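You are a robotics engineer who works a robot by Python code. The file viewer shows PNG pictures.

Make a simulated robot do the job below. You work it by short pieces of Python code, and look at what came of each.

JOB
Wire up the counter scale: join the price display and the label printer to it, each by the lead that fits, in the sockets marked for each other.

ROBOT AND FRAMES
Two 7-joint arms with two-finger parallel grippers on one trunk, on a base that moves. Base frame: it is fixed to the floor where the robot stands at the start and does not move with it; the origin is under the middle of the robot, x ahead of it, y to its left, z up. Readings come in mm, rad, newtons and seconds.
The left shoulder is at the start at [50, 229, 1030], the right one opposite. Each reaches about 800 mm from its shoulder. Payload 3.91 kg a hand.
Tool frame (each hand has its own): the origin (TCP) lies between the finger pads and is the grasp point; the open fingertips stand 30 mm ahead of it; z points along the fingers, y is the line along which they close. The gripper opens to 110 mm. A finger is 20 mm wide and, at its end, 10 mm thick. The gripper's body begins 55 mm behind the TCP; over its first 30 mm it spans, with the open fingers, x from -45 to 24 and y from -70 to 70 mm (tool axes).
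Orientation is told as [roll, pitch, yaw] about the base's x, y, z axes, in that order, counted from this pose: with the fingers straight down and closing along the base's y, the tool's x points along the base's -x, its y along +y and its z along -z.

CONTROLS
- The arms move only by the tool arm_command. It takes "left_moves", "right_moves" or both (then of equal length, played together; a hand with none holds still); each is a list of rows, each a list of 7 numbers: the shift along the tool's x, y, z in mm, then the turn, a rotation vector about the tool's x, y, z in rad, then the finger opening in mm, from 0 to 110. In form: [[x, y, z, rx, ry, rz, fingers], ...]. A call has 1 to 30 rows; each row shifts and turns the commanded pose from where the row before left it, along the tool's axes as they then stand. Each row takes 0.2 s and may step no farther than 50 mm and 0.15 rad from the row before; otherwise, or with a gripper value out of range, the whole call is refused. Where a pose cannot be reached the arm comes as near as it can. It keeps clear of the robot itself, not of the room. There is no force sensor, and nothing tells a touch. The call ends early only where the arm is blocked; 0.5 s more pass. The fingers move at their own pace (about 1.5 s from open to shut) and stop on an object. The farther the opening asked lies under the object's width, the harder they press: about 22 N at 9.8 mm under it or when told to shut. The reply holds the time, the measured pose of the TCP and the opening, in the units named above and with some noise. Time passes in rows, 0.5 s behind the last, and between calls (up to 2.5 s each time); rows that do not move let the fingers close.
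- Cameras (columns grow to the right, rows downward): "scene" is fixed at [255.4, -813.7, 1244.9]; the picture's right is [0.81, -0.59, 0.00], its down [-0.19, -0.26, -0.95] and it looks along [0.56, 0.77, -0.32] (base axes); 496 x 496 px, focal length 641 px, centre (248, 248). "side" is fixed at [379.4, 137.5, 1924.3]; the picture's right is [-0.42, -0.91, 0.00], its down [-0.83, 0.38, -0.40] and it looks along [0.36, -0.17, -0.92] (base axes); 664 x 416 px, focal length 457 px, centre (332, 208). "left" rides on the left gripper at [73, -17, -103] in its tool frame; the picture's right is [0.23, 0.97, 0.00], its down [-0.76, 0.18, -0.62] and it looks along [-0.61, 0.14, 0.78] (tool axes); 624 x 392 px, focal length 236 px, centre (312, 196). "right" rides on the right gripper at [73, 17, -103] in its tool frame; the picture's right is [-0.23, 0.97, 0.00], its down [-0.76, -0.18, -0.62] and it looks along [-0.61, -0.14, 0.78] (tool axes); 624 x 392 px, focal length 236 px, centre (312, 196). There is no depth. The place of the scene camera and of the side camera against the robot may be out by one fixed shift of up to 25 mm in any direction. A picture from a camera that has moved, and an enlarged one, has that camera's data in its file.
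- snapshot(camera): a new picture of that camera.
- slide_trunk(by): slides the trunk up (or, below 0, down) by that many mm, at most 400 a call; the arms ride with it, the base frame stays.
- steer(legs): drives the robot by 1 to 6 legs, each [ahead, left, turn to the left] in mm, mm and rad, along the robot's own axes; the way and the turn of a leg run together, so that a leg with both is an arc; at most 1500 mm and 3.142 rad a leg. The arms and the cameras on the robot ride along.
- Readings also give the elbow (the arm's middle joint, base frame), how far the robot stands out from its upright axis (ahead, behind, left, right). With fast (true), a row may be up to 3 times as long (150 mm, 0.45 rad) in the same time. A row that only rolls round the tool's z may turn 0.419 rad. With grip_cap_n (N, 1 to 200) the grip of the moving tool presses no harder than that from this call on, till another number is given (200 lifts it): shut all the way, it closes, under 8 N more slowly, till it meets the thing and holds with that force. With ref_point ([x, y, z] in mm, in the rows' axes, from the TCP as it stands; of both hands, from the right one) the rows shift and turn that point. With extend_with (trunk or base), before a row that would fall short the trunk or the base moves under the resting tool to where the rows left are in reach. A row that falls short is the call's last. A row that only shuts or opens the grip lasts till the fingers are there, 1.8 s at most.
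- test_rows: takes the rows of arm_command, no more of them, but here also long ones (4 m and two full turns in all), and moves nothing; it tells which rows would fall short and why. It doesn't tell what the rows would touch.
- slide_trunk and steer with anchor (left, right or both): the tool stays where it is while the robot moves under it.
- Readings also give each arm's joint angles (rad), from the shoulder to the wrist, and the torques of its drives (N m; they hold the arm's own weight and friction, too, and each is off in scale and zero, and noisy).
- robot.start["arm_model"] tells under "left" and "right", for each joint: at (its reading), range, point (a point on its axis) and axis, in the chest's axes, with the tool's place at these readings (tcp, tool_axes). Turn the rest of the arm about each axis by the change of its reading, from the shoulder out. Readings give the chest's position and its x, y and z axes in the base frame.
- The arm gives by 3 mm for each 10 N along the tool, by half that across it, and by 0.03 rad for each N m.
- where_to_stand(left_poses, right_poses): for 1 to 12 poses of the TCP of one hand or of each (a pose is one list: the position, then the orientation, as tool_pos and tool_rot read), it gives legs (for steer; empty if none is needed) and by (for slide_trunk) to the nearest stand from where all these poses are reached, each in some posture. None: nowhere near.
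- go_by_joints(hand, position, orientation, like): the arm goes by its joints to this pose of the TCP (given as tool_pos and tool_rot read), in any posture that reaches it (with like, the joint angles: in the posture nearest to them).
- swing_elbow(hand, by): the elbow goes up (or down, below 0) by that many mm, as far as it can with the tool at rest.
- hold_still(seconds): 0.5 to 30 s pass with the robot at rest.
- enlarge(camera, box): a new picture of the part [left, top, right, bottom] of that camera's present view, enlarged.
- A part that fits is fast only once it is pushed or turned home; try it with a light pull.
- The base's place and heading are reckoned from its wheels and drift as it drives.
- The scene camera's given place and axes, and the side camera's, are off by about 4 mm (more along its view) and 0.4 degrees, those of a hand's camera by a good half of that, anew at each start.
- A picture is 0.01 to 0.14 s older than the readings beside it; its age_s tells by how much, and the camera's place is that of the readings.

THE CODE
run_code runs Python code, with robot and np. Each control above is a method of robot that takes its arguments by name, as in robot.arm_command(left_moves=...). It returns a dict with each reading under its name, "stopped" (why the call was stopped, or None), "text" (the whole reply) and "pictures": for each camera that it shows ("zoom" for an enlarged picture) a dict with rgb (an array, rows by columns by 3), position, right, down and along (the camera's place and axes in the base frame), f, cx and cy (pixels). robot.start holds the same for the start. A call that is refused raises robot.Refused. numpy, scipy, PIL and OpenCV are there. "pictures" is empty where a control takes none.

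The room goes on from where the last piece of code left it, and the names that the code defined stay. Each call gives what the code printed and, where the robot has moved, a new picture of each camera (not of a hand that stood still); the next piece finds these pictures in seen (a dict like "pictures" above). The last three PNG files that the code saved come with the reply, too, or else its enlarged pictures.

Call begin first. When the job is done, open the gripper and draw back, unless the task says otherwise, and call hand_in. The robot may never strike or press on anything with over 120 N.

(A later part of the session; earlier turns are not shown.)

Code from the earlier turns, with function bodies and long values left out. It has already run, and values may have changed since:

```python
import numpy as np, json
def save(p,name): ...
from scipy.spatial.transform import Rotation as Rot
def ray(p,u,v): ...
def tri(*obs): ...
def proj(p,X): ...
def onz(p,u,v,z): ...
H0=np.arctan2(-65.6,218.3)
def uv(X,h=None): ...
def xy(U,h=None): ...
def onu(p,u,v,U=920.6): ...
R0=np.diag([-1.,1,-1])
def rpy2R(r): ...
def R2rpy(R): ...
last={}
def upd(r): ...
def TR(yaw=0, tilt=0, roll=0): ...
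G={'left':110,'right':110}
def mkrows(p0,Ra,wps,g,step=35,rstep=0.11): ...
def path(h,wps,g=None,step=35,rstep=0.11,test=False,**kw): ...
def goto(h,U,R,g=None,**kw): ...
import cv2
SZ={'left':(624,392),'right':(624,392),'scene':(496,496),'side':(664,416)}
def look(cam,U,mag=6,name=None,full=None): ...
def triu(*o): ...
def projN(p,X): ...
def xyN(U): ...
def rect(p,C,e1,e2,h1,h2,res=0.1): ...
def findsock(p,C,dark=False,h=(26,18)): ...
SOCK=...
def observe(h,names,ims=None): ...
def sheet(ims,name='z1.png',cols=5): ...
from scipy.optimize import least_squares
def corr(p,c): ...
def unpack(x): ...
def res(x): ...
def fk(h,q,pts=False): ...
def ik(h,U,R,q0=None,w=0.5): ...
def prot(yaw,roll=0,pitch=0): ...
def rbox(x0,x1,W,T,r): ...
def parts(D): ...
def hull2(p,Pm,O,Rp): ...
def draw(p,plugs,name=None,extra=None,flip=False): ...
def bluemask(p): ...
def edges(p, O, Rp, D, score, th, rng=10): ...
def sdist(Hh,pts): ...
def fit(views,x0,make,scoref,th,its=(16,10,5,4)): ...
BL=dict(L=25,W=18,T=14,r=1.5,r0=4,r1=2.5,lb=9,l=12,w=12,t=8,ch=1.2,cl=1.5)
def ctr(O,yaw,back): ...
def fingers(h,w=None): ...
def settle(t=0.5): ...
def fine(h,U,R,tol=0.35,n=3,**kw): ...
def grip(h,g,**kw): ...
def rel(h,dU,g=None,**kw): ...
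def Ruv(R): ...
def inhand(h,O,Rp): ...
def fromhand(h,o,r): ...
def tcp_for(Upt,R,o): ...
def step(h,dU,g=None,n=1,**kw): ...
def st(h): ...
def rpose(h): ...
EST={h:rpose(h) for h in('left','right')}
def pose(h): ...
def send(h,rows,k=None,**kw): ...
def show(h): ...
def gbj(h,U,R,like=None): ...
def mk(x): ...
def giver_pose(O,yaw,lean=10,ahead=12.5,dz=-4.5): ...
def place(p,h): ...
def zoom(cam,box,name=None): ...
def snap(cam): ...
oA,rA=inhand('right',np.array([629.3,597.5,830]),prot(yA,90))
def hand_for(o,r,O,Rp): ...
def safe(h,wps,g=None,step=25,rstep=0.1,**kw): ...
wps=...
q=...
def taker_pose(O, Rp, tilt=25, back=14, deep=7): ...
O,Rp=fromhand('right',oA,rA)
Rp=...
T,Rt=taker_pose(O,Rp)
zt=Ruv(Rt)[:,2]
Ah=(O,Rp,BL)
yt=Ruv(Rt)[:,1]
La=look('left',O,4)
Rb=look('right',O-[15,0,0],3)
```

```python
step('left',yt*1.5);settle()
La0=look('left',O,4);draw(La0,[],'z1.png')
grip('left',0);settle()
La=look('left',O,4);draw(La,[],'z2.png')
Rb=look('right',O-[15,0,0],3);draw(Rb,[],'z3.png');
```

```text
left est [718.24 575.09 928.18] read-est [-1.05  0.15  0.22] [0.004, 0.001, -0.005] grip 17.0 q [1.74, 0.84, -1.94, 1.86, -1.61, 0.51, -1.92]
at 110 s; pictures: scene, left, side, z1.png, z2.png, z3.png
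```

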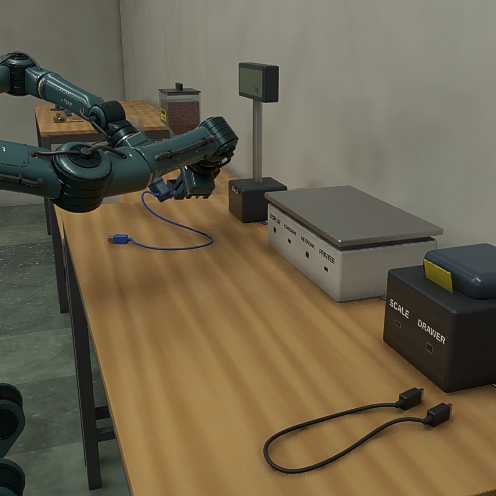

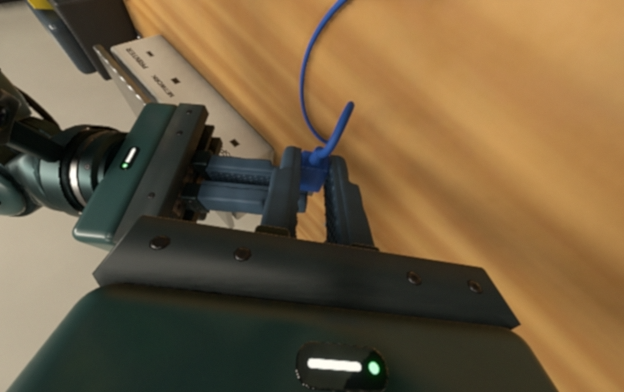

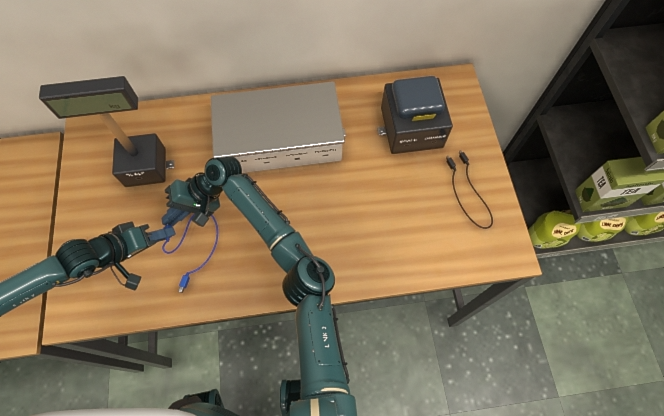

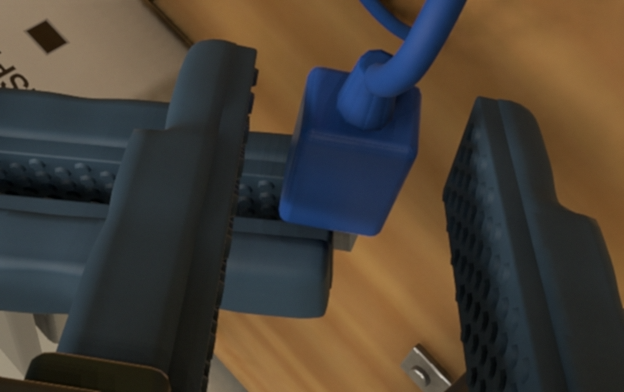

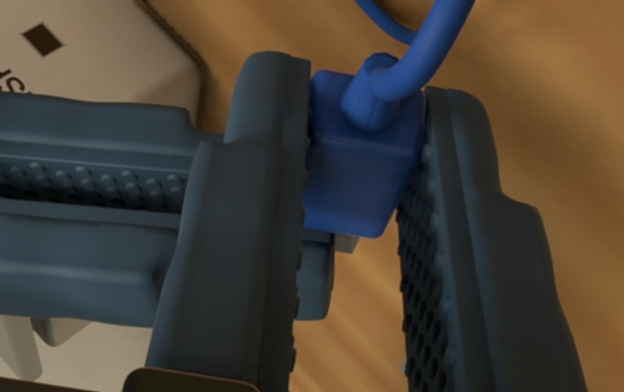

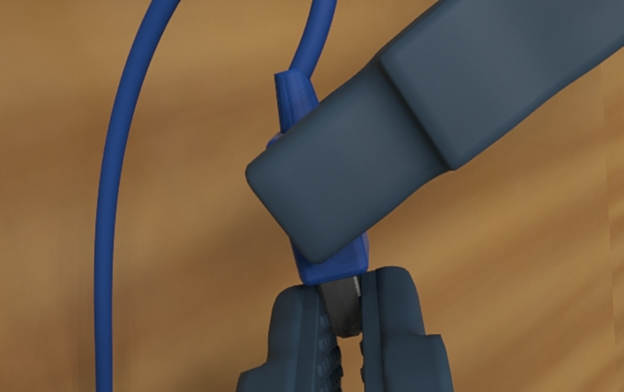

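```python
grip('right',26)
zr=Ruv(pose('right')[1])[:,2]
step('right',-zr*30,n=3);step('right',-zr*70+[0,0,10],n=3);show('right')
Ru=Ruv(pose('left')[1])
rL=(Rot.from_euler('y',-25,degrees=True).as_matrix()@R0).T
oL=np.array([0,0,30])-rL@np.array([-14,0,-7]);print(oL)
safe('right',[([720,380,990],TR(40,20,20))],g=110)
safe('left',[hand_for(oL,rL,[770,600,905],prot(0,0))]);settle()
Ah=(*fromhand('left',oL,rL),BL)
La=look('left',Ah[0],4);draw(La,[Ah],'z1.png');draw(La,[],'z2.png')
print(ik('right',[850,500,895],TR(75,40)),ik('right',[820,500,895],TR(65,40)))
```

```text
right est [762.87 540.83 930.87] read-est [-0.3   0.53 -2.07] [-0.0, 0.0, 0.005] grip 26.2 q [1.28, 0.04, -1.04, 0.75, 1.82, -1.38, 0.46]
right est [ 780.81  467.16 1002.95] read-est [ 0.01  1.27 -1.15] [-0.0, 0.0, 0.003] grip 26.2 q [1.4, 0.16, -1.0, 0.74, 1.9, -1.54, 0.46]
[-15.65   0.    29.57]
right est [719.9  380.17 989.85] read-est [-0.1   0.17 -0.15] [-0.001, -0.001, 0.004] grip 109.9 q [1.39, 0.56, -1.11, 1.48, 1.64, -1.51, 0.24]
left est [743.46 600.15 925.24] read-est [0.14 0.15 0.06] [0.002, -0.002, -0.001] grip 17.0 q [1.96, 0.5, -2.13, 1.7, -1.71, 1.01, -1.88]
(array([ 1.34, -0.01, -1.11,  0.52,  1.61, -1.14, -0.96]), 0.01, array([ 542.18,  263.26, 1045.43])) (array([ 1.26,  0.19, -1.2 ,  1.01,  1.45, -1.02, -0.47]), 0.0, array([ 533.86,  202.01, 1022.68]))
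at 117 s; pictures: scene, right, left, side, z1.png, z2.png
```

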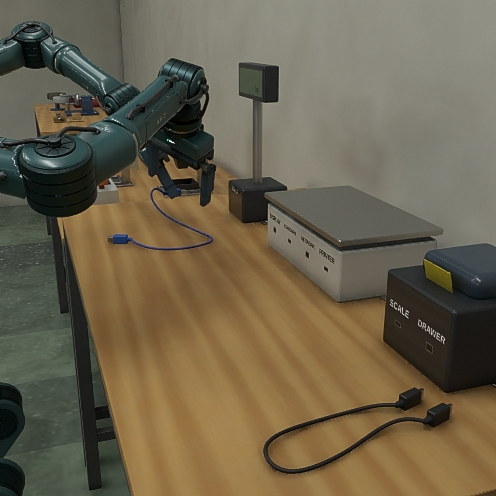

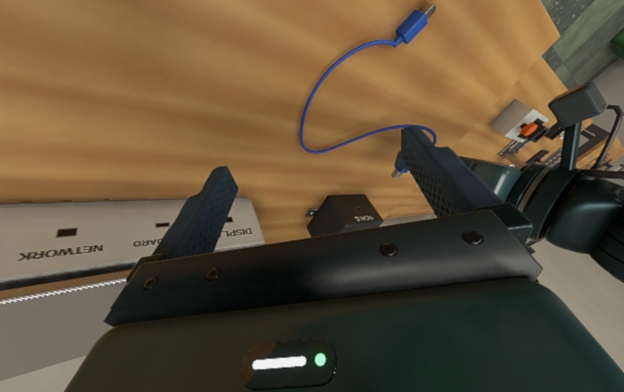

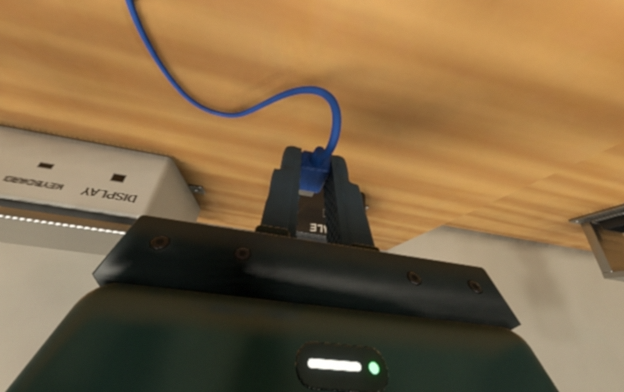

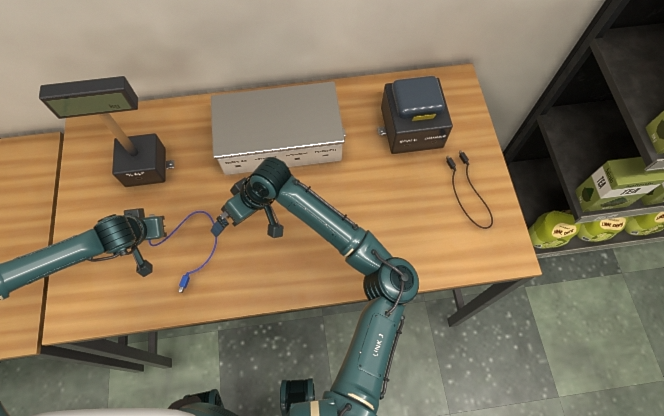

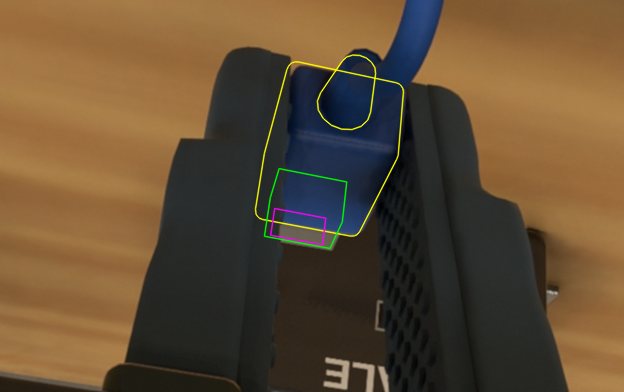

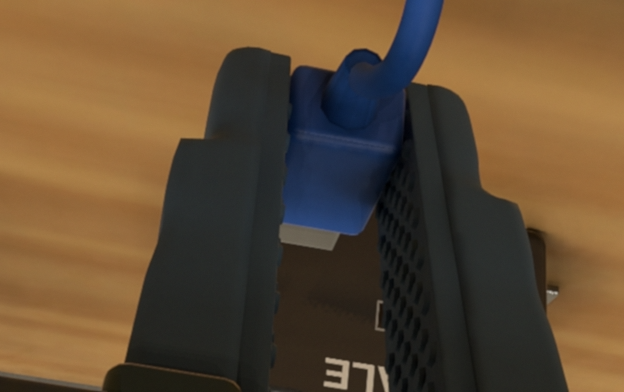

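```python
safe('left',[hand_for(oL,rL,[830,651,880],prot(0,0)),hand_for(oL,rL,[877,651,865],prot(0,0))],step=15)
safe('right',[([780,480,950],TR(68,45)),([812,515,890],TR(68,45))]);settle()
def sockbox(C,w=12.8,t=8.8): return [np.array(C)+[0,a*w/2,b*t/2] for a,b in[(1,1),(1,-1),(-1,-1),(-1,1)]]
Ah=(*fromhand('left',oL,rL),BL)
La=look('left',[895,651,865],4);draw(La,[Ah],'z1.png',[sockbox(SOCK['dS'])],flip=True)
Rb=look('right',[885,651,865],6);draw(Rb,[Ah],'z2.png',[sockbox(SOCK['dS'])],flip=True);draw(Rb,[],'z3.png',flip=True);
```

```text
left est [850.28 652.17 884.89] read-est [-0.04  1.17 -0.29] [0.001, 0.0, -0.002] grip 17.0 q [1.74, 0.42, -2.08, 1.16, -1.57, 0.92, -2.33]
right est [811.43 513.82 890.7 ] read-est [-0.57 -1.18  0.7 ] [0.001, -0.0, -0.001] grip 109.9 q [1.19, 0.19, -1.13, 1.04, 1.45, -0.97, -0.55]
at 123 s; pictures: scene, right, left, side, z1.png, z2.png, z3.png
```

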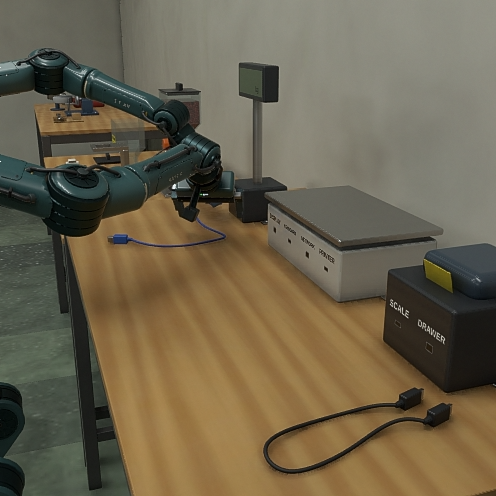

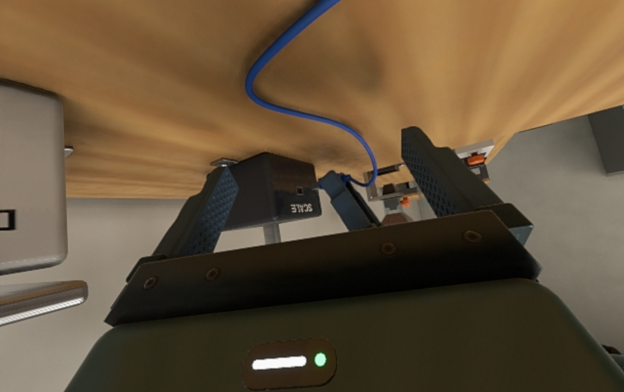

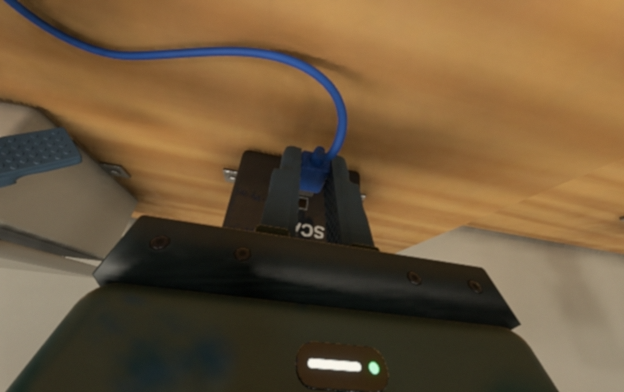

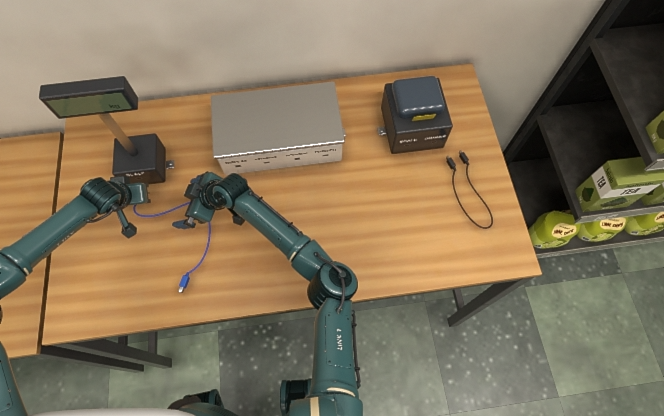

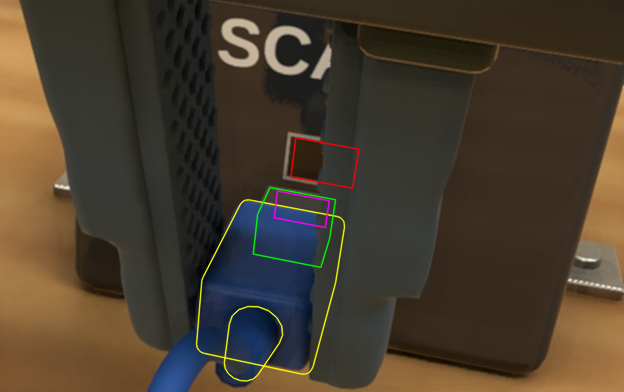

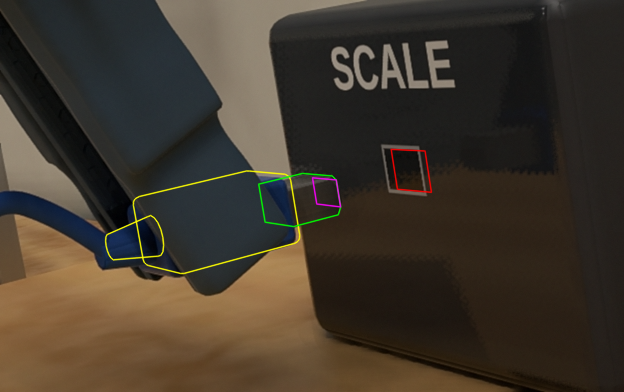

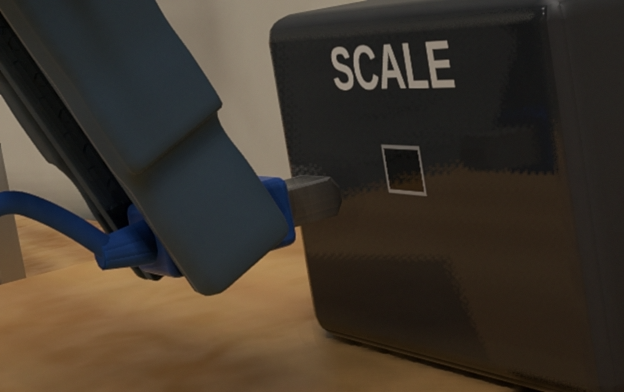

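```python
def crop(p,U,half=(110,70),k=3,gamma=0.6):
    c=proj(p,xy(np.array(U,float)));l=int(round(c[0]-half[0]));t=int(round(c[1]-half[1]))
    a=np.asarray(p['rgb']).astype(np.uint8);a=cv2.copyMakeBorder(a,300,300,300,300,cv2.BORDER_CONSTANT)
    a=a[t+300:t+300+2*half[1],l+300:l+300+2*half[0]]
    a=cv2.resize(a,None,fx=k,fy=k,interpolation=cv2.INTER_CUBIC)
    a=np.clip(255*(a/200.)**gamma,0,255).astype(np.uint8)
    # turned by 180 degrees so that up is up
    q=dict(p);q['rgb']=a[::-1,::-1].copy();q['f']=p['f']*k;q['right']=-p['right'];q['down']=-p['down']
    q['cx']=a.shape[1]-(p['cx']-l)*k;q['cy']=a.shape[0]-(p['cy']-t)*k
    return q
step('left',[15,-0.6,0.9],n=5);settle();show('left')
Ah=(*fromhand('left',oL,rL),BL);print(Ah[0])
La=crop(look('left',[900,651,865],6),[902,651,865],(156,98),2);Rb=crop(look('right',[895,651,865],6),[900,651,865],(78,49),4)
sheet([La['rgb'],draw(La,[Ah],None,[sockbox(SOCK['dS'])])],'z1.png',1)
sheet([Rb['rgb'],draw(Rb,[Ah],None,[sockbox(SOCK['dS'])])],'z2.png',1)
```

```text
left est [865.37 651.35 885.76] read-est [ 0.37 -1.61 -0.26] [-0.0, -0.001, 0.0] grip 17.0 q [1.71, 0.38, -2.05, 1.06, -1.54, 0.92, -2.39]
[892.04 651.32 865.56]
at 125 s; pictures: scene, left, side, z1.png, z2.png
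```

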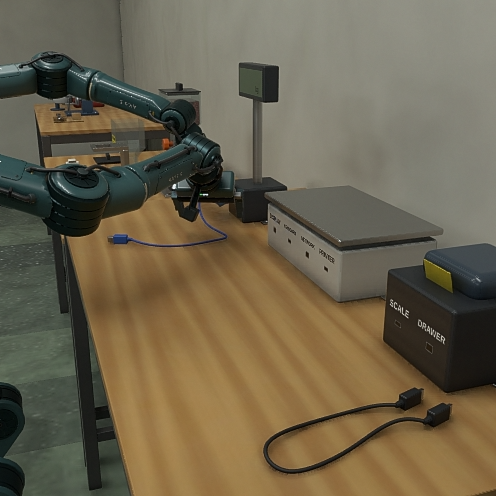

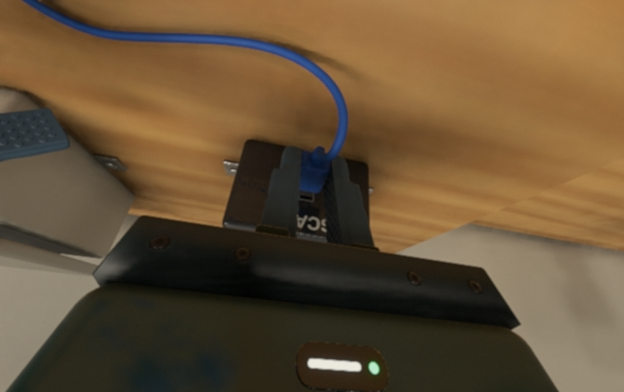

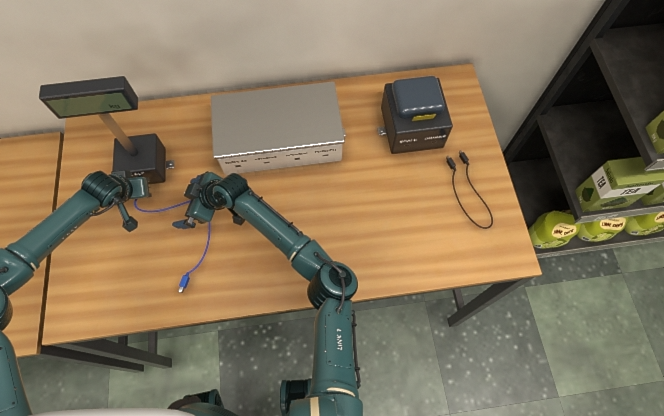

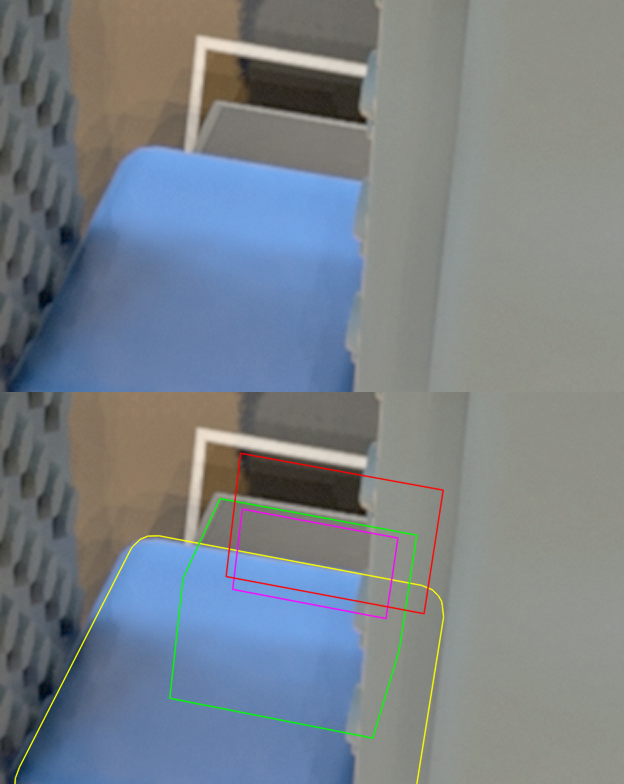

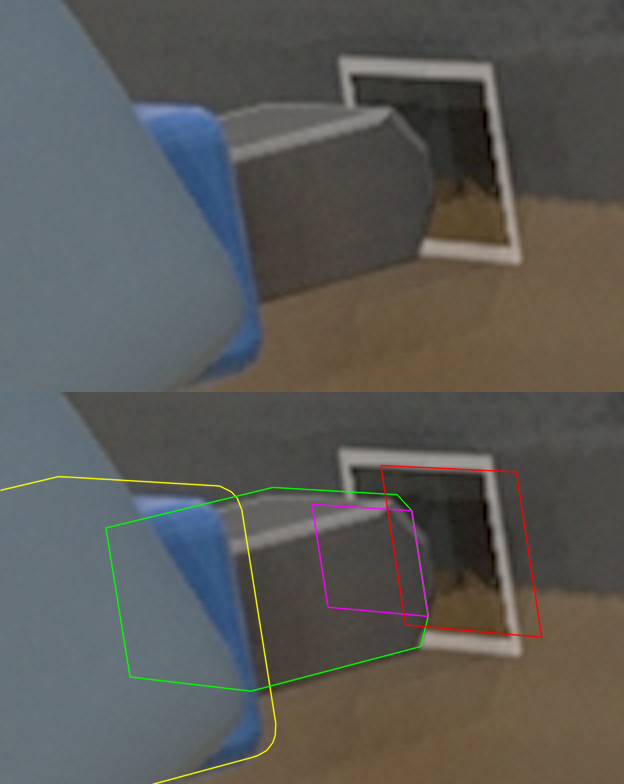

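```python
def gray(p): return cv2.GaussianBlur(np.asarray(p['rgb']).astype(np.float32),(0,0),1.0)
def match(a,b,box,rng=45):
    l,t,r,bt=map(int,box);T=a[t:bt,l:r];L=max(l-rng,0);Tp=max(t-rng,0)
    m=cv2.matchTemplate(b[Tp:bt+rng,L:r+rng],T,cv2.TM_CCOEFF_NORMED)
    j,i=np.unravel_index(m.argmax(),m.shape);d=[0,0]
    if 0<i<m.shape[1]-1 and 0<j<m.shape[0]-1:
        d=[(m[j,i-1]-m[j,i+1])/(2*(m[j,i-1]-2*m[j,i]+m[j,i+1])),(m[j-1,i]-m[j+1,i])/(2*(m[j-1,i]-2*m[j,i]+m[j+1,i]))]
    return np.array([L+i+d[0]-l,Tp+j+d[1]-t]),round(float(m.max()),2)
def boxfor(cam,U,mag=6):
    c=proj(snap(cam),xy(np.array(U,float)));W,Hh=SZ[cam];w=round(W/mag);h=round(Hh/mag)
    l=int(min(max(c[0]-w/2,0),W-w));t=int(min(max(c[1]-h/2,0),Hh-h));return [l,t,l+w,t+h]
def J(p,U): return np.stack([(proj(p,xy(np.array(U)+e))-proj(p,xy(np.array(U)-e)))/2 for e in np.eye(3)],1)
class Track:
    # rel = socket - plug shoulder, table frame
    def __init__(s,C,rel,own,obs,ownpt,obspt,plugpt,hs=(22,16)):
        s.C=np.array(C,float);s.rel=np.array(rel,float);s.own=own;s.obs=obs
        s.b1=boxfor(own,s.C-[8,0,0]);s.b2=boxfor(obs,s.C-[15,0,0])
        s.p1=zoom(own,s.b1);s.p2=zoom(obs,s.b2);s.g1=gray(s.p1);s.g2=gray(s.p2)
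        def bx(p,U,h): c=proj(p,xy(np.array(U,float)));return [c[0]-h[0],c[1]-h[1],c[0]+h[0],c[1]+h[1]]
        s.t1=bx(s.p1,ownpt,hs);s.t2=bx(s.p2,obspt,(14,30));s.t3=bx(s.p2,plugpt,(45,45))
        s.A=np.r_[J(s.p1,s.C),J(s.p2,s.C-s.rel)]
    def show(s,name):
        a=np.ascontiguousarray(s.p1['rgb'].astype(np.uint8));b=np.ascontiguousarray(s.p2['rgb'].astype(np.uint8))
        for im,t in((a,s.t1),(b,s.t2),(b,s.t3)): cv2.rectangle(im,(int(t[0]),int(t[1])),(int(t[2]),int(t[3])),(255,0,0))
        sheet([a,b],name,1)
    def __call__(s):
        s.q1=zoom(s.own,s.b1);s.q2=zoom(s.obs,s.b2);g1=gray(s.q1);g2=gray(s.q2)
        d1,m1=match(s.g1,g1,s.t1);d2,m2=match(s.g2,g2,s.t2);d3,m3=match(s.g2,g2,s.t3,110)
        y=np.r_[d1,d2-d3];x=np.linalg.lstsq(s.A,y,rcond=None)[0]
        print('rel',s.rel+x,'resid px',s.A@x-y,(m1,m2,m3),'obs drift',d2,'read',uv(rpose(s.own)[0]))
        return s.rel+x
C=SOCK['dS']
tk=Track(C,[17.7,1.55,-0.35],'left','right',C+[0,8.5,5.6],C+[0,-4,0],Ah[0]+[-9,-14,0],(20,13));tk.show('z1.png')
tk()
step('left',[0,1.5,-0.3]);tk();settle();tk();settle(1);tk()
```

```text
rel [17.7   1.55 -0.35] resid px [-0.    0.    0.   -0.01] (1.0, 1.0, 1.0) obs drift [ 0.01 -0.  ] read [865.74 649.74 885.5 ]
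rel [17.02 -0.4  -0.46] resid px [ 0.02 -0.06 -0.03  0.09] (0.95, 0.99, 1.0) obs drift [-0.17  0.09] read [865.76 652.78 886.4 ]
rel [17.07 -0.4  -0.31] resid px [ 0.   -0.01 -0.01  0.02] (0.95, 0.99, 1.0) obs drift [-0.16  0.12] read [865.67 652.75 886.2 ]
rel [17.08 -0.32 -0.33] resid px [-0.  0.  0. -0.] (0.95, 0.99, 0.99) obs drift [-0.07  0.09] read [865.7  652.65 886.2 ]
at 127 s; pictures: scene, side, z1.png
```

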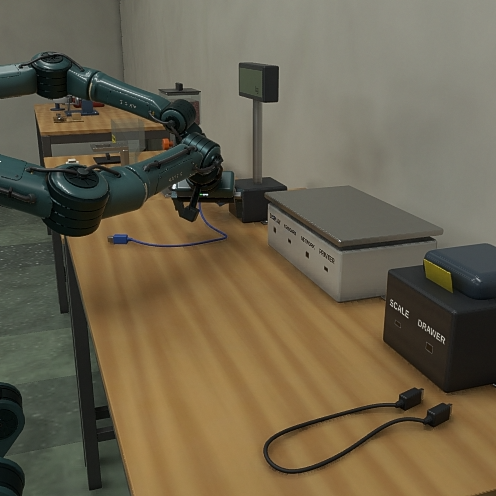

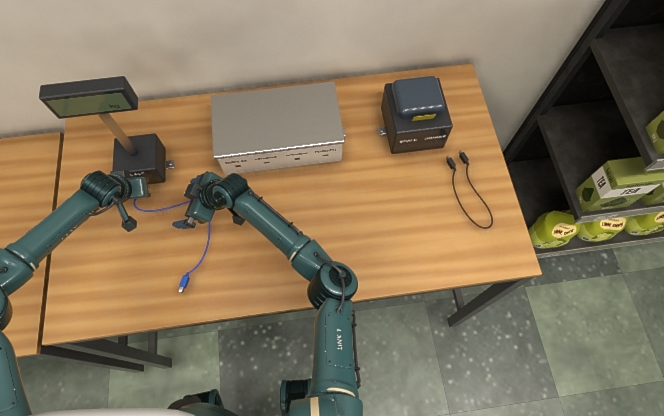

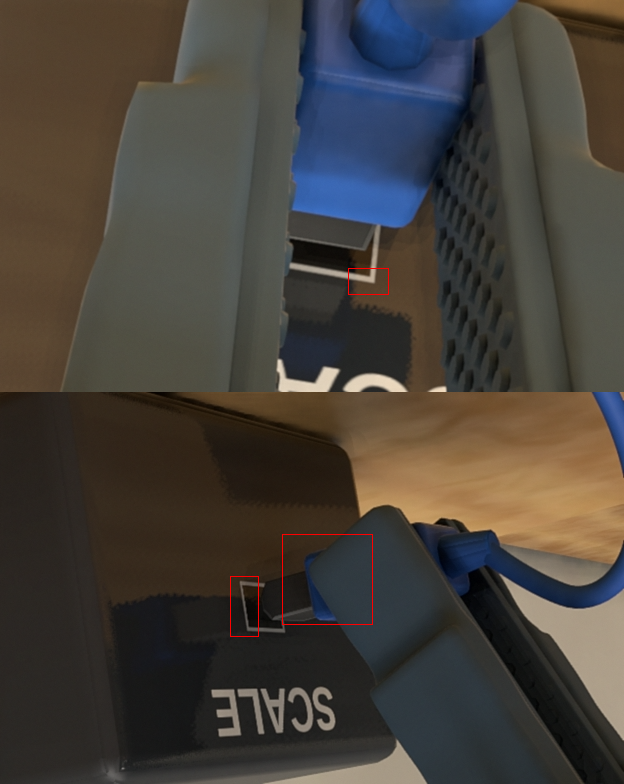

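```python
class Track:
    def __init__(s,C,rel,own,obs,ownpt,obspt,plugpt,h1=(40,22),h2=(55,25),h3=(40,40)):
        s.C=np.array(C,float);s.rel=np.array(rel,float);s.own=own;s.obs=obs
        s.b1=boxfor(own,s.C+[-2,0,6]);s.b2=boxfor(obs,s.C-[15,0,-5])
        s.p1=zoom(own,s.b1);s.p2=zoom(obs,s.b2);s.g1=gray(s.p1);s.g2=gray(s.p2)
        def bx(p,U,h): c=proj(p,xy(np.array(U,float)));return [c[0]-h[0],c[1]-h[1],c[0]+h[0],c[1]+h[1]]
        s.t1=bx(s.p1,ownpt,h1);s.t2=bx(s.p2,obspt,h2);s.t3=bx(s.p2,plugpt,h3);s.o=np.array(ownpt);s.pp=np.array(plugpt)
    def show(s,name):
        a=np.ascontiguousarray(s.p1['rgb'].astype(np.uint8));b=np.ascontiguousarray(s.p2['rgb'].astype(np.uint8))
        for im,t in((a,s.t1),(b,s.t2),(b,s.t3)): cv2.rectangle(im,(int(t[0]),int(t[1])),(int(t[2]),int(t[3])),(255,0,0))
        sheet([b[::-1,::-1],a[::-1,::-1]],name,1)
    def __call__(s):
        s.q1=zoom(s.own,s.b1);s.q2=zoom(s.obs,s.b2);g1=gray(s.q1);g2=gray(s.q2)
        d1,m1=match(s.g1,g1,s.t1,70);d2,m2=match(s.g2,g2,s.t2,20);d3,m3=match(s.g2,g2,s.t3,110)
        f=lambda x:np.r_[proj(s.p1,xy(s.o+x))-proj(s.p1,xy(s.o))-d1,proj(s.p2,xy(s.pp-x))-proj(s.p2,xy(s.pp))-(d3-d2)]
        r=least_squares(f,np.zeros(3));s.now=s.rel+r.x
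        print('rel',s.now,'res',round(float(abs(r.fun).max()),1),(m1,m2,m3),'drift',d2,'read-est',uv(rpose(s.own)[0]-pose(s.own)[0]),'tq',last[s.own+'_joint torques'][:5])
        return s.now
    def pic(s,name): sheet([s.q2['rgb'][::-1,::-1],s.q1['rgb'][::-1,::-1]],name,1)
tk=Track(C,[17.08,-0.32,-0.33],'left','right',C+[0,9,21],C+[0,0,21],Ah[0]+[-24,-19,12],(36,22));tk.show('z1.png')
r=tk()
step('left',[2.0,-0.3,-0.3],k=0);r=tk()
tk.pic('z2.png')
```

```text
rel [17.07 -0.32 -0.33] res 0.0 (1.0, 1.0, 1.0) drift [ 0. -0.] read-est [ 0.33 -0.19  0.73] tq [16.44, 0.4, 5.8, -1.71, -0.29]
rel [14.99  0.16 -0.44] res 0.1 (0.99, 1.0, 1.0) drift [0.17 0.06] read-est [-0.26 -0.41  0.43] tq [15.98, 0.11, 5.67, -1.76, -0.29]
at 127 s; pictures: scene, side, z1.png, z2.png
```

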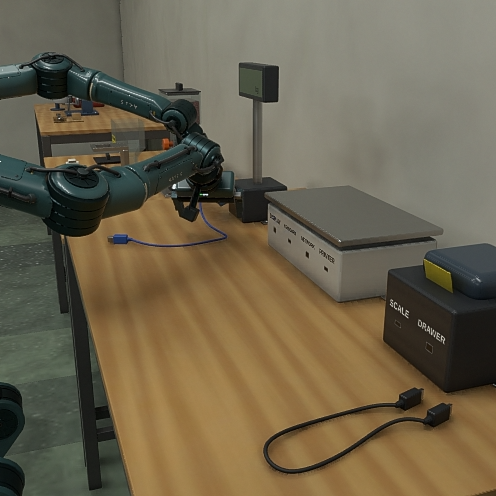

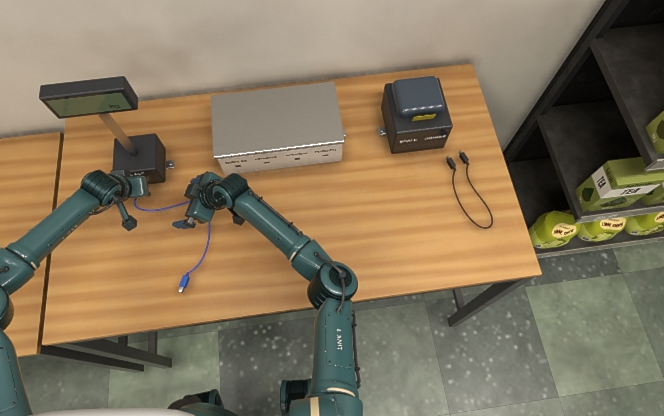

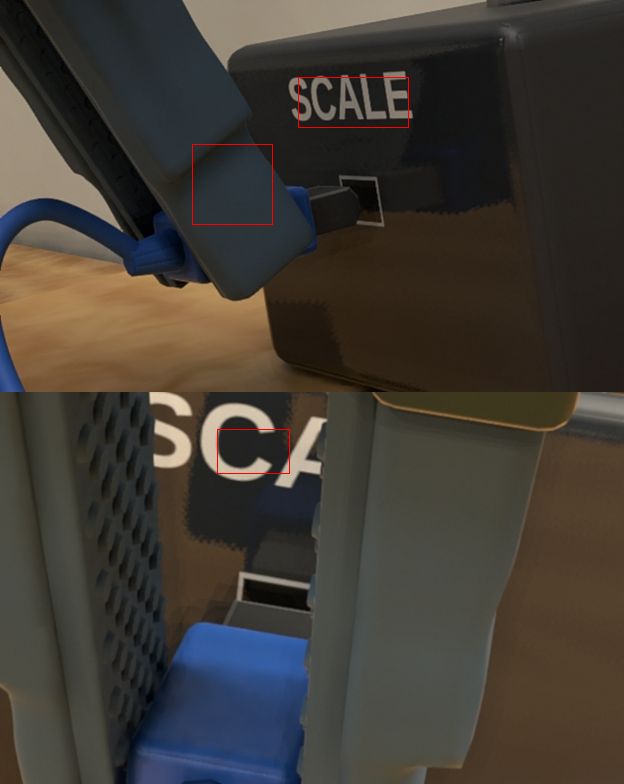

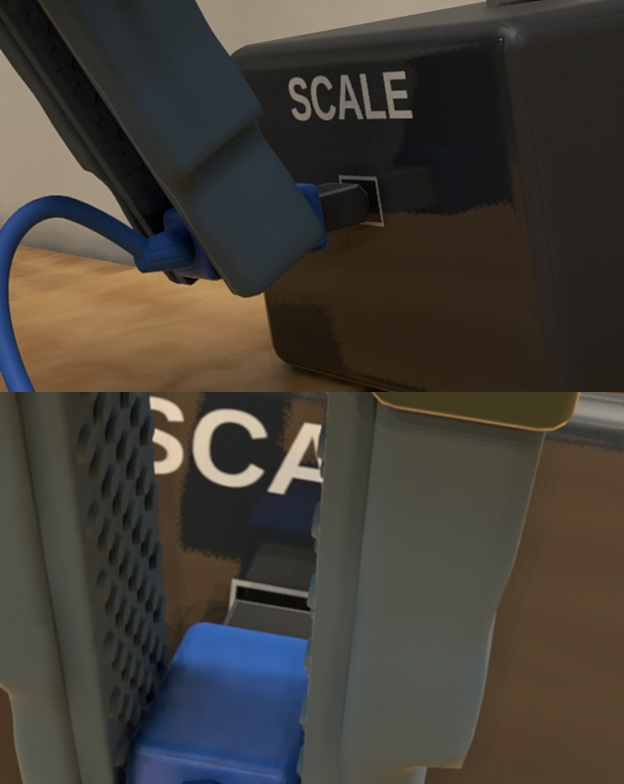

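```python
def advance(tk,n,d=2.0,gain=0.5,lim=2.5):
    lag=0
    for i in range(n):
        r=tk.now.copy()
        step(tk.own,[d,np.clip(gain*r[1],-.5,.5),np.clip(gain*r[2],-.5,.5)],k=0);r2=tk()
        lag+=d-(r[0]-r2[0])
        if lag>lim: print('lag',lag);break
    return lag
print(advance(tk,3));tk.pic('z1.png')
```

```text
rel [13.96  0.07 -0.26] res 0.4 (1.0, 1.0, 0.99) drift [ 0.02 -0.09] read-est [-1.82 -0.57  1.25] tq [16.19, 1.08, 5.46, -1.72, -0.3]
rel [11.75 -0.29 -0.1 ] res 0.9 (0.99, 1.0, 0.99) drift [0.09 0.01] read-est [-0.96 -0.06  1.88] tq [16.23, -0.25, 5.31, -1.82, -0.27]
rel [10.88 -0.07 -0.01] res 1.1 (0.99, 0.98, 0.99) drift [-0.37 -0.2 ] read-est [-3.2  -0.5   0.23] tq [16.22, 0.01, 6.06, -2.08, -0.27]
1.8850728926529818
at 129 s; pictures: scene, left, side, z1.png
```

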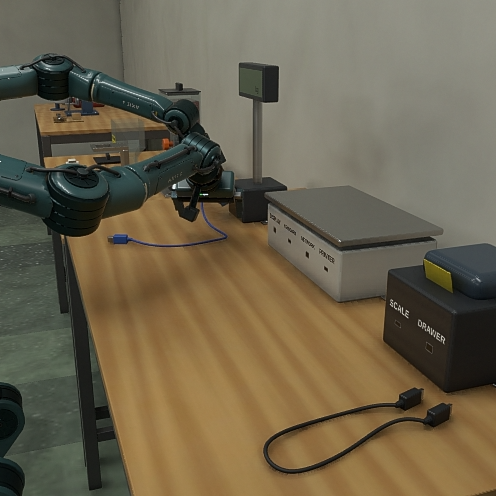

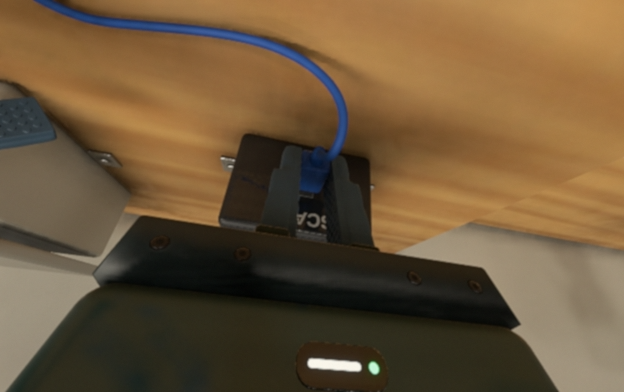

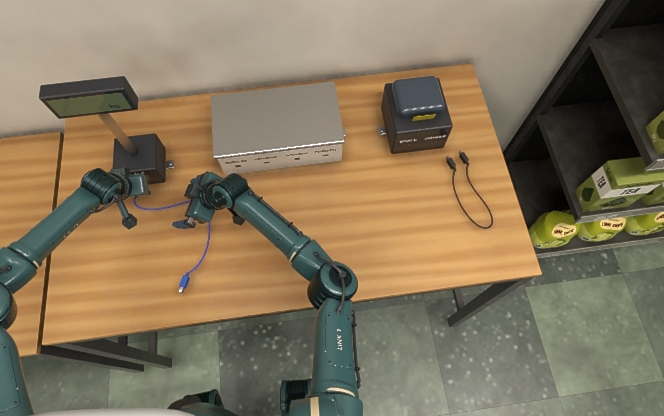

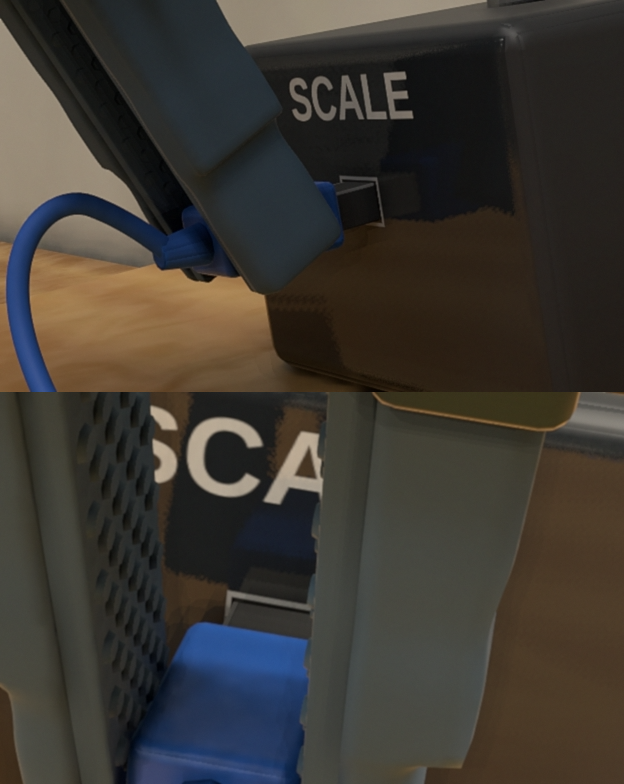

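```python
print(advance(tk,4,gain=0.3,lim=2.5));tk.pic('z1.png')
```

```text
rel [ 9.56  0.06 -0.03] res 0.9 (0.98, 1.0, 0.99) drift [-1.   -0.99] read-est [-2.22 -1.36  0.04] tq [16.74, 0.35, 5.56, -1.81, -0.57]
rel [ 7.16  0.02 -0.1 ] res 1.2 (0.97, 0.99, 0.99) drift [-0.1  -0.77] read-est [-1.45  0.18  0.65] tq [17.02, 1.34, 5.18, -2.58, -0.74]
rel [ 6.35  0.05 -0.1 ] res 1.5 (0.96, 0.98, 0.99) drift [-1.82 -1.71] read-est [-3.22 -1.63  1.18] tq [17.1, 0.57, 5.66, -3.29, -0.76]
rel [ 5.32  0.07 -0.1 ] res 1.2 (0.96, 0.95, 0.99) drift [-2.54 -2.28] read-est [-3.85 -0.3   0.71] tq [17.92, 0.89, 5.94, -3.66, -0.93]
2.443161199087019
at 131 s; pictures: scene, left, side, z1.png
```

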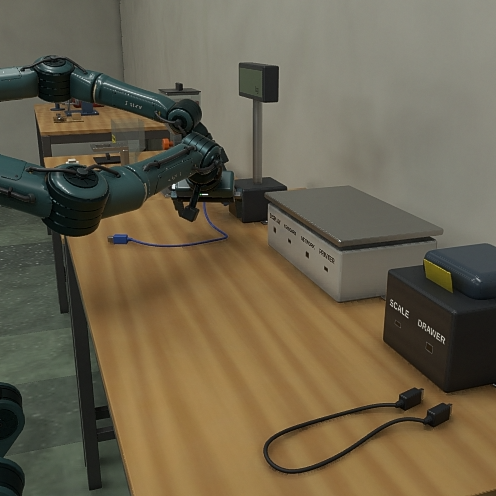

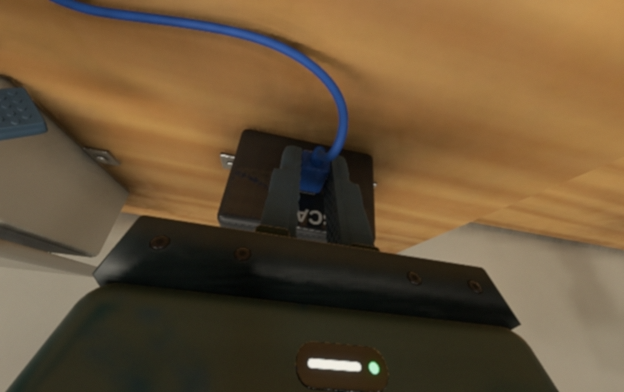

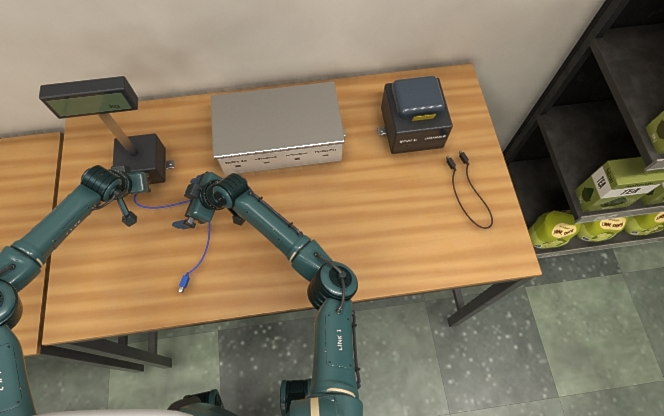

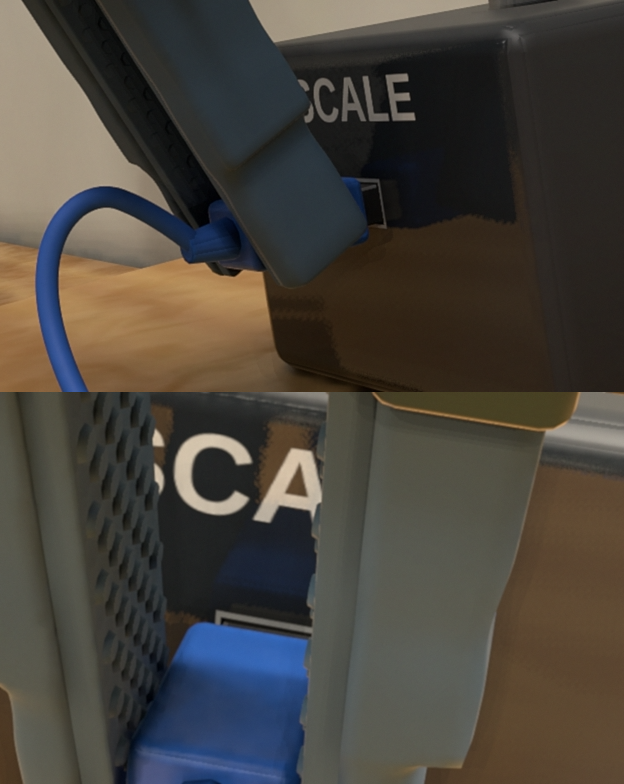

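```python
def jac(h):
    q=np.array(last[h+'_joint angles']);P0,_=fk(h,q)
    return np.stack([uv((fk(h,q+e*1e-4)[0]-P0)/1e-4)/1000 for e in np.eye(7)],1)
def force(h,tq0):
    w=1/np.array([.5,.5,.3,.3,.1,.1,.05])
    return np.linalg.lstsq(jac(h).T*w[:,None],(np.array(last[h+'_joint torques'])-tq0)*w,rcond=None)[0]
tq0=np.array([16.2,0.3,5.6,-1.74,-0.29,0,0]);print(last['left_joint torques'],jac('left'))
tq0[5:]=last['left_joint torques'][5:]
print(np.linalg.lstsq(jac('left').T[:5],(np.array(last['left_joint torques'])-tq0)[:5],rcond=None)[0])
def send(h,rows,k=None,**kw):
    r=None
    for i in range(0,len(rows),30):
        rr=rows[i:i+30];p,R=EST[h];p=p.copy();dist=0
        r=upd(robot.arm_command(**{h+'_moves':rr},**kw))
        for x in rr:
            p=p+R@np.array(x[:3]);R=R@Rot.from_rotvec(x[3:6]).as_matrix();dist+=np.linalg.norm(x[:3])+150*np.linalg.norm(x[3:6])
        pm,Rm=rpose(h);e=pm-p;er=Rot.from_matrix(R.T@Rm).as_rotvec()
        kk=k if k is not None else min(0.5,dist/120)
        if np.linalg.norm(e)>(6 if k is None else 14) or np.linalg.norm(er)>0.08 or r.get('stopped'):
            print('OFF',h,uv(e),er,r['text'][:400]);EST[h]=(pm,Rm);break
        EST[h]=(p+kk*e,R@Rot.from_rotvec(kk*er).as_matrix())
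    return r
def F5(h,tq0): return np.linalg.lstsq(jac(h).T[:5]/np.array([.5,.5,.3,.3,.15])[:,None],(np.array(last[h+'_joint torques'])-tq0)[:5]/np.array([.5,.5,.3,.3,.15]),rcond=None)[0]
for i in range(3):
    lag=advance(tk,1,gain=0);print('lag',round(lag,2),'F',F5('left',tq0))
tk.pic('z1.png')
```

```text
[17.92, 0.89, 5.94, -3.66, -0.93, -1.26, 0.03] [[ 0.22  0.05  0.07 -0.23 -0.09 -0.14 -0.  ]
 [-0.    0.61 -0.28 -0.32 -0.12  0.12 -0.  ]
 [ 0.64  0.    0.26 -0.13 -0.04 -0.06 -0.  ]]
[ 7.87  0.37 -0.12]
rel [ 4.37  0.12 -0.16] res 1.4 (0.96, 0.92, 0.98) drift [-3.49 -3.02] read-est [-6.08 -0.57  0.81] tq [18.51, 0.27, 5.92, -4.12, -1.14]
lag 1.05 F [11.27 -0.35 -0.86]
rel [ 0.89  0.17 -0.2 ] res 2.1 (0.93, 0.86, 0.97) drift [-2.21 -2.4 ] read-est [-2.65 -0.93  1.91] tq [18.24, 0.47, 5.86, -3.54, -0.97]
lag -1.47 F [ 8.03  0.09 -0.01]
rel [ 0.34  0.18 -0.27] res 2.0 (0.93, 0.84, 0.97) drift [-3.6  -3.59] read-est [-5.56 -0.68  0.51] tq [18.48, 0.79, 5.75, -4.29, -1.18]
lag 1.45 F [11.06  0.43 -0.73]
at 132 s; pictures: scene, left, side, z1.png
```

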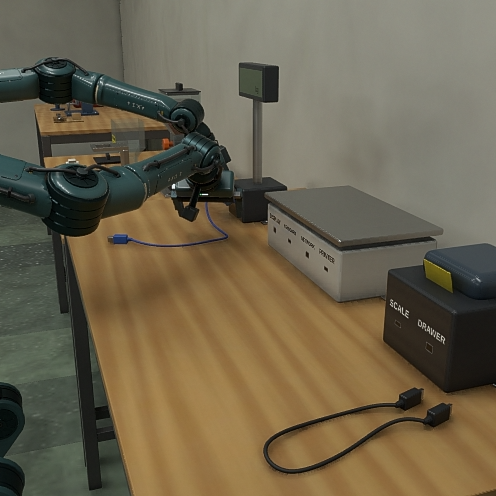

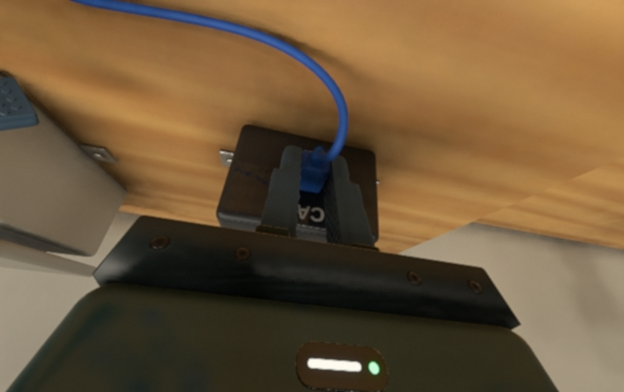

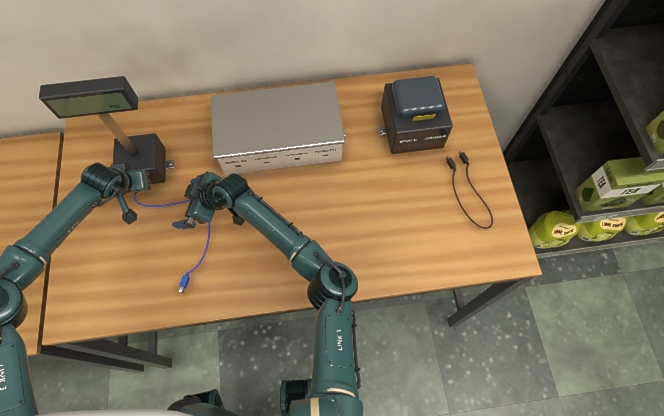

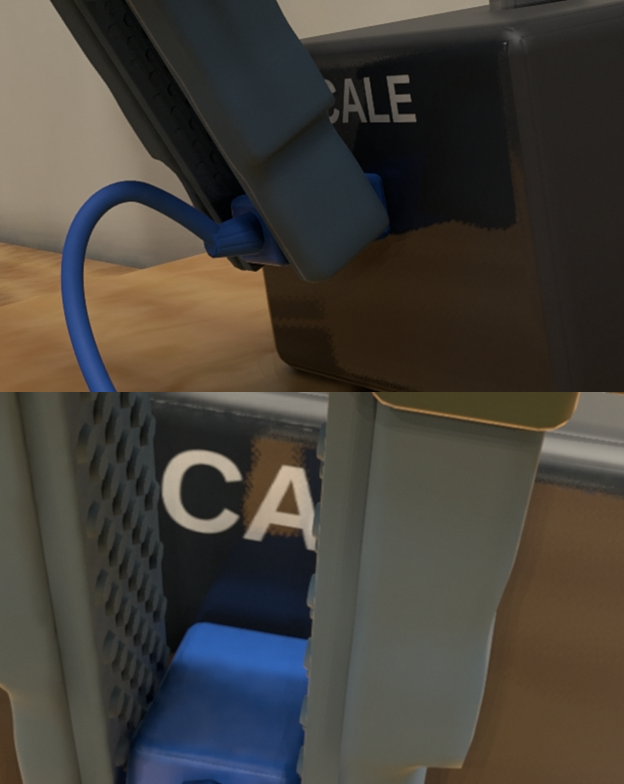

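```python
for i in range(2):
    lag=advance(tk,1,d=1.8,gain=0);print('lag',round(lag,2),'F',F5('left',tq0))
for d in(-5,-3,-1.5,-1.2):
    step('left',[d,0,0],k=0);tk();F=F5('left',tq0);print(d,'F',F)
    if F[0]<-3: break
tk.pic('z1.png')
```

```text
rel [ 0.23  0.18 -0.26] res 1.9 (0.93, 0.85, 0.97) drift [-4.82 -4.34] read-est [-7.33 -0.77  0.61] tq [19.34, 0.91, 5.94, -4.67, -1.34]
lag 1.69 F [12.19  0.59  0.15]
rel [ 0.17  0.2  -0.28] res 1.7 (0.93, 0.84, 0.96) drift [-7.91 -7.33] read-est [-9.04 -0.75  0.61] tq [19.38, 0.51, 6.11, -5.53, -1.79]
lag 1.75 F [20.45 -0.73 -2.72]
rel [ 0.2   0.17 -0.14] res 2.3 (0.93, 0.85, 0.97) drift [-2.44 -2.94] read-est [-4.13 -0.77  0.41] tq [17.33, 0.38, 5.53, -2.83, -0.94]
-5 F [ 6.57  0.04 -1.  ]
rel [ 0.38  0.12 -0.06] res 2.7 (0.92, 0.85, 0.97) drift [ 0.63 -0.58] read-est [-1.38 -0.64  0.21] tq [16.87, 1.49, 4.62, -1.98, -0.58]
-3 F [-2.9   2.85  1.4 ]
rel [ 0.54  0.08 -0.01] res 2.8 (0.92, 0.86, 0.97) drift [3.36 1.63] read-est [-0.1  -0.6   0.01] tq [16.15, 1.97, 4.47, -1.25, -0.14]
-1.5 F [-8.94  3.8   2.74]
at 135 s; pictures: scene, side, z1.png
```

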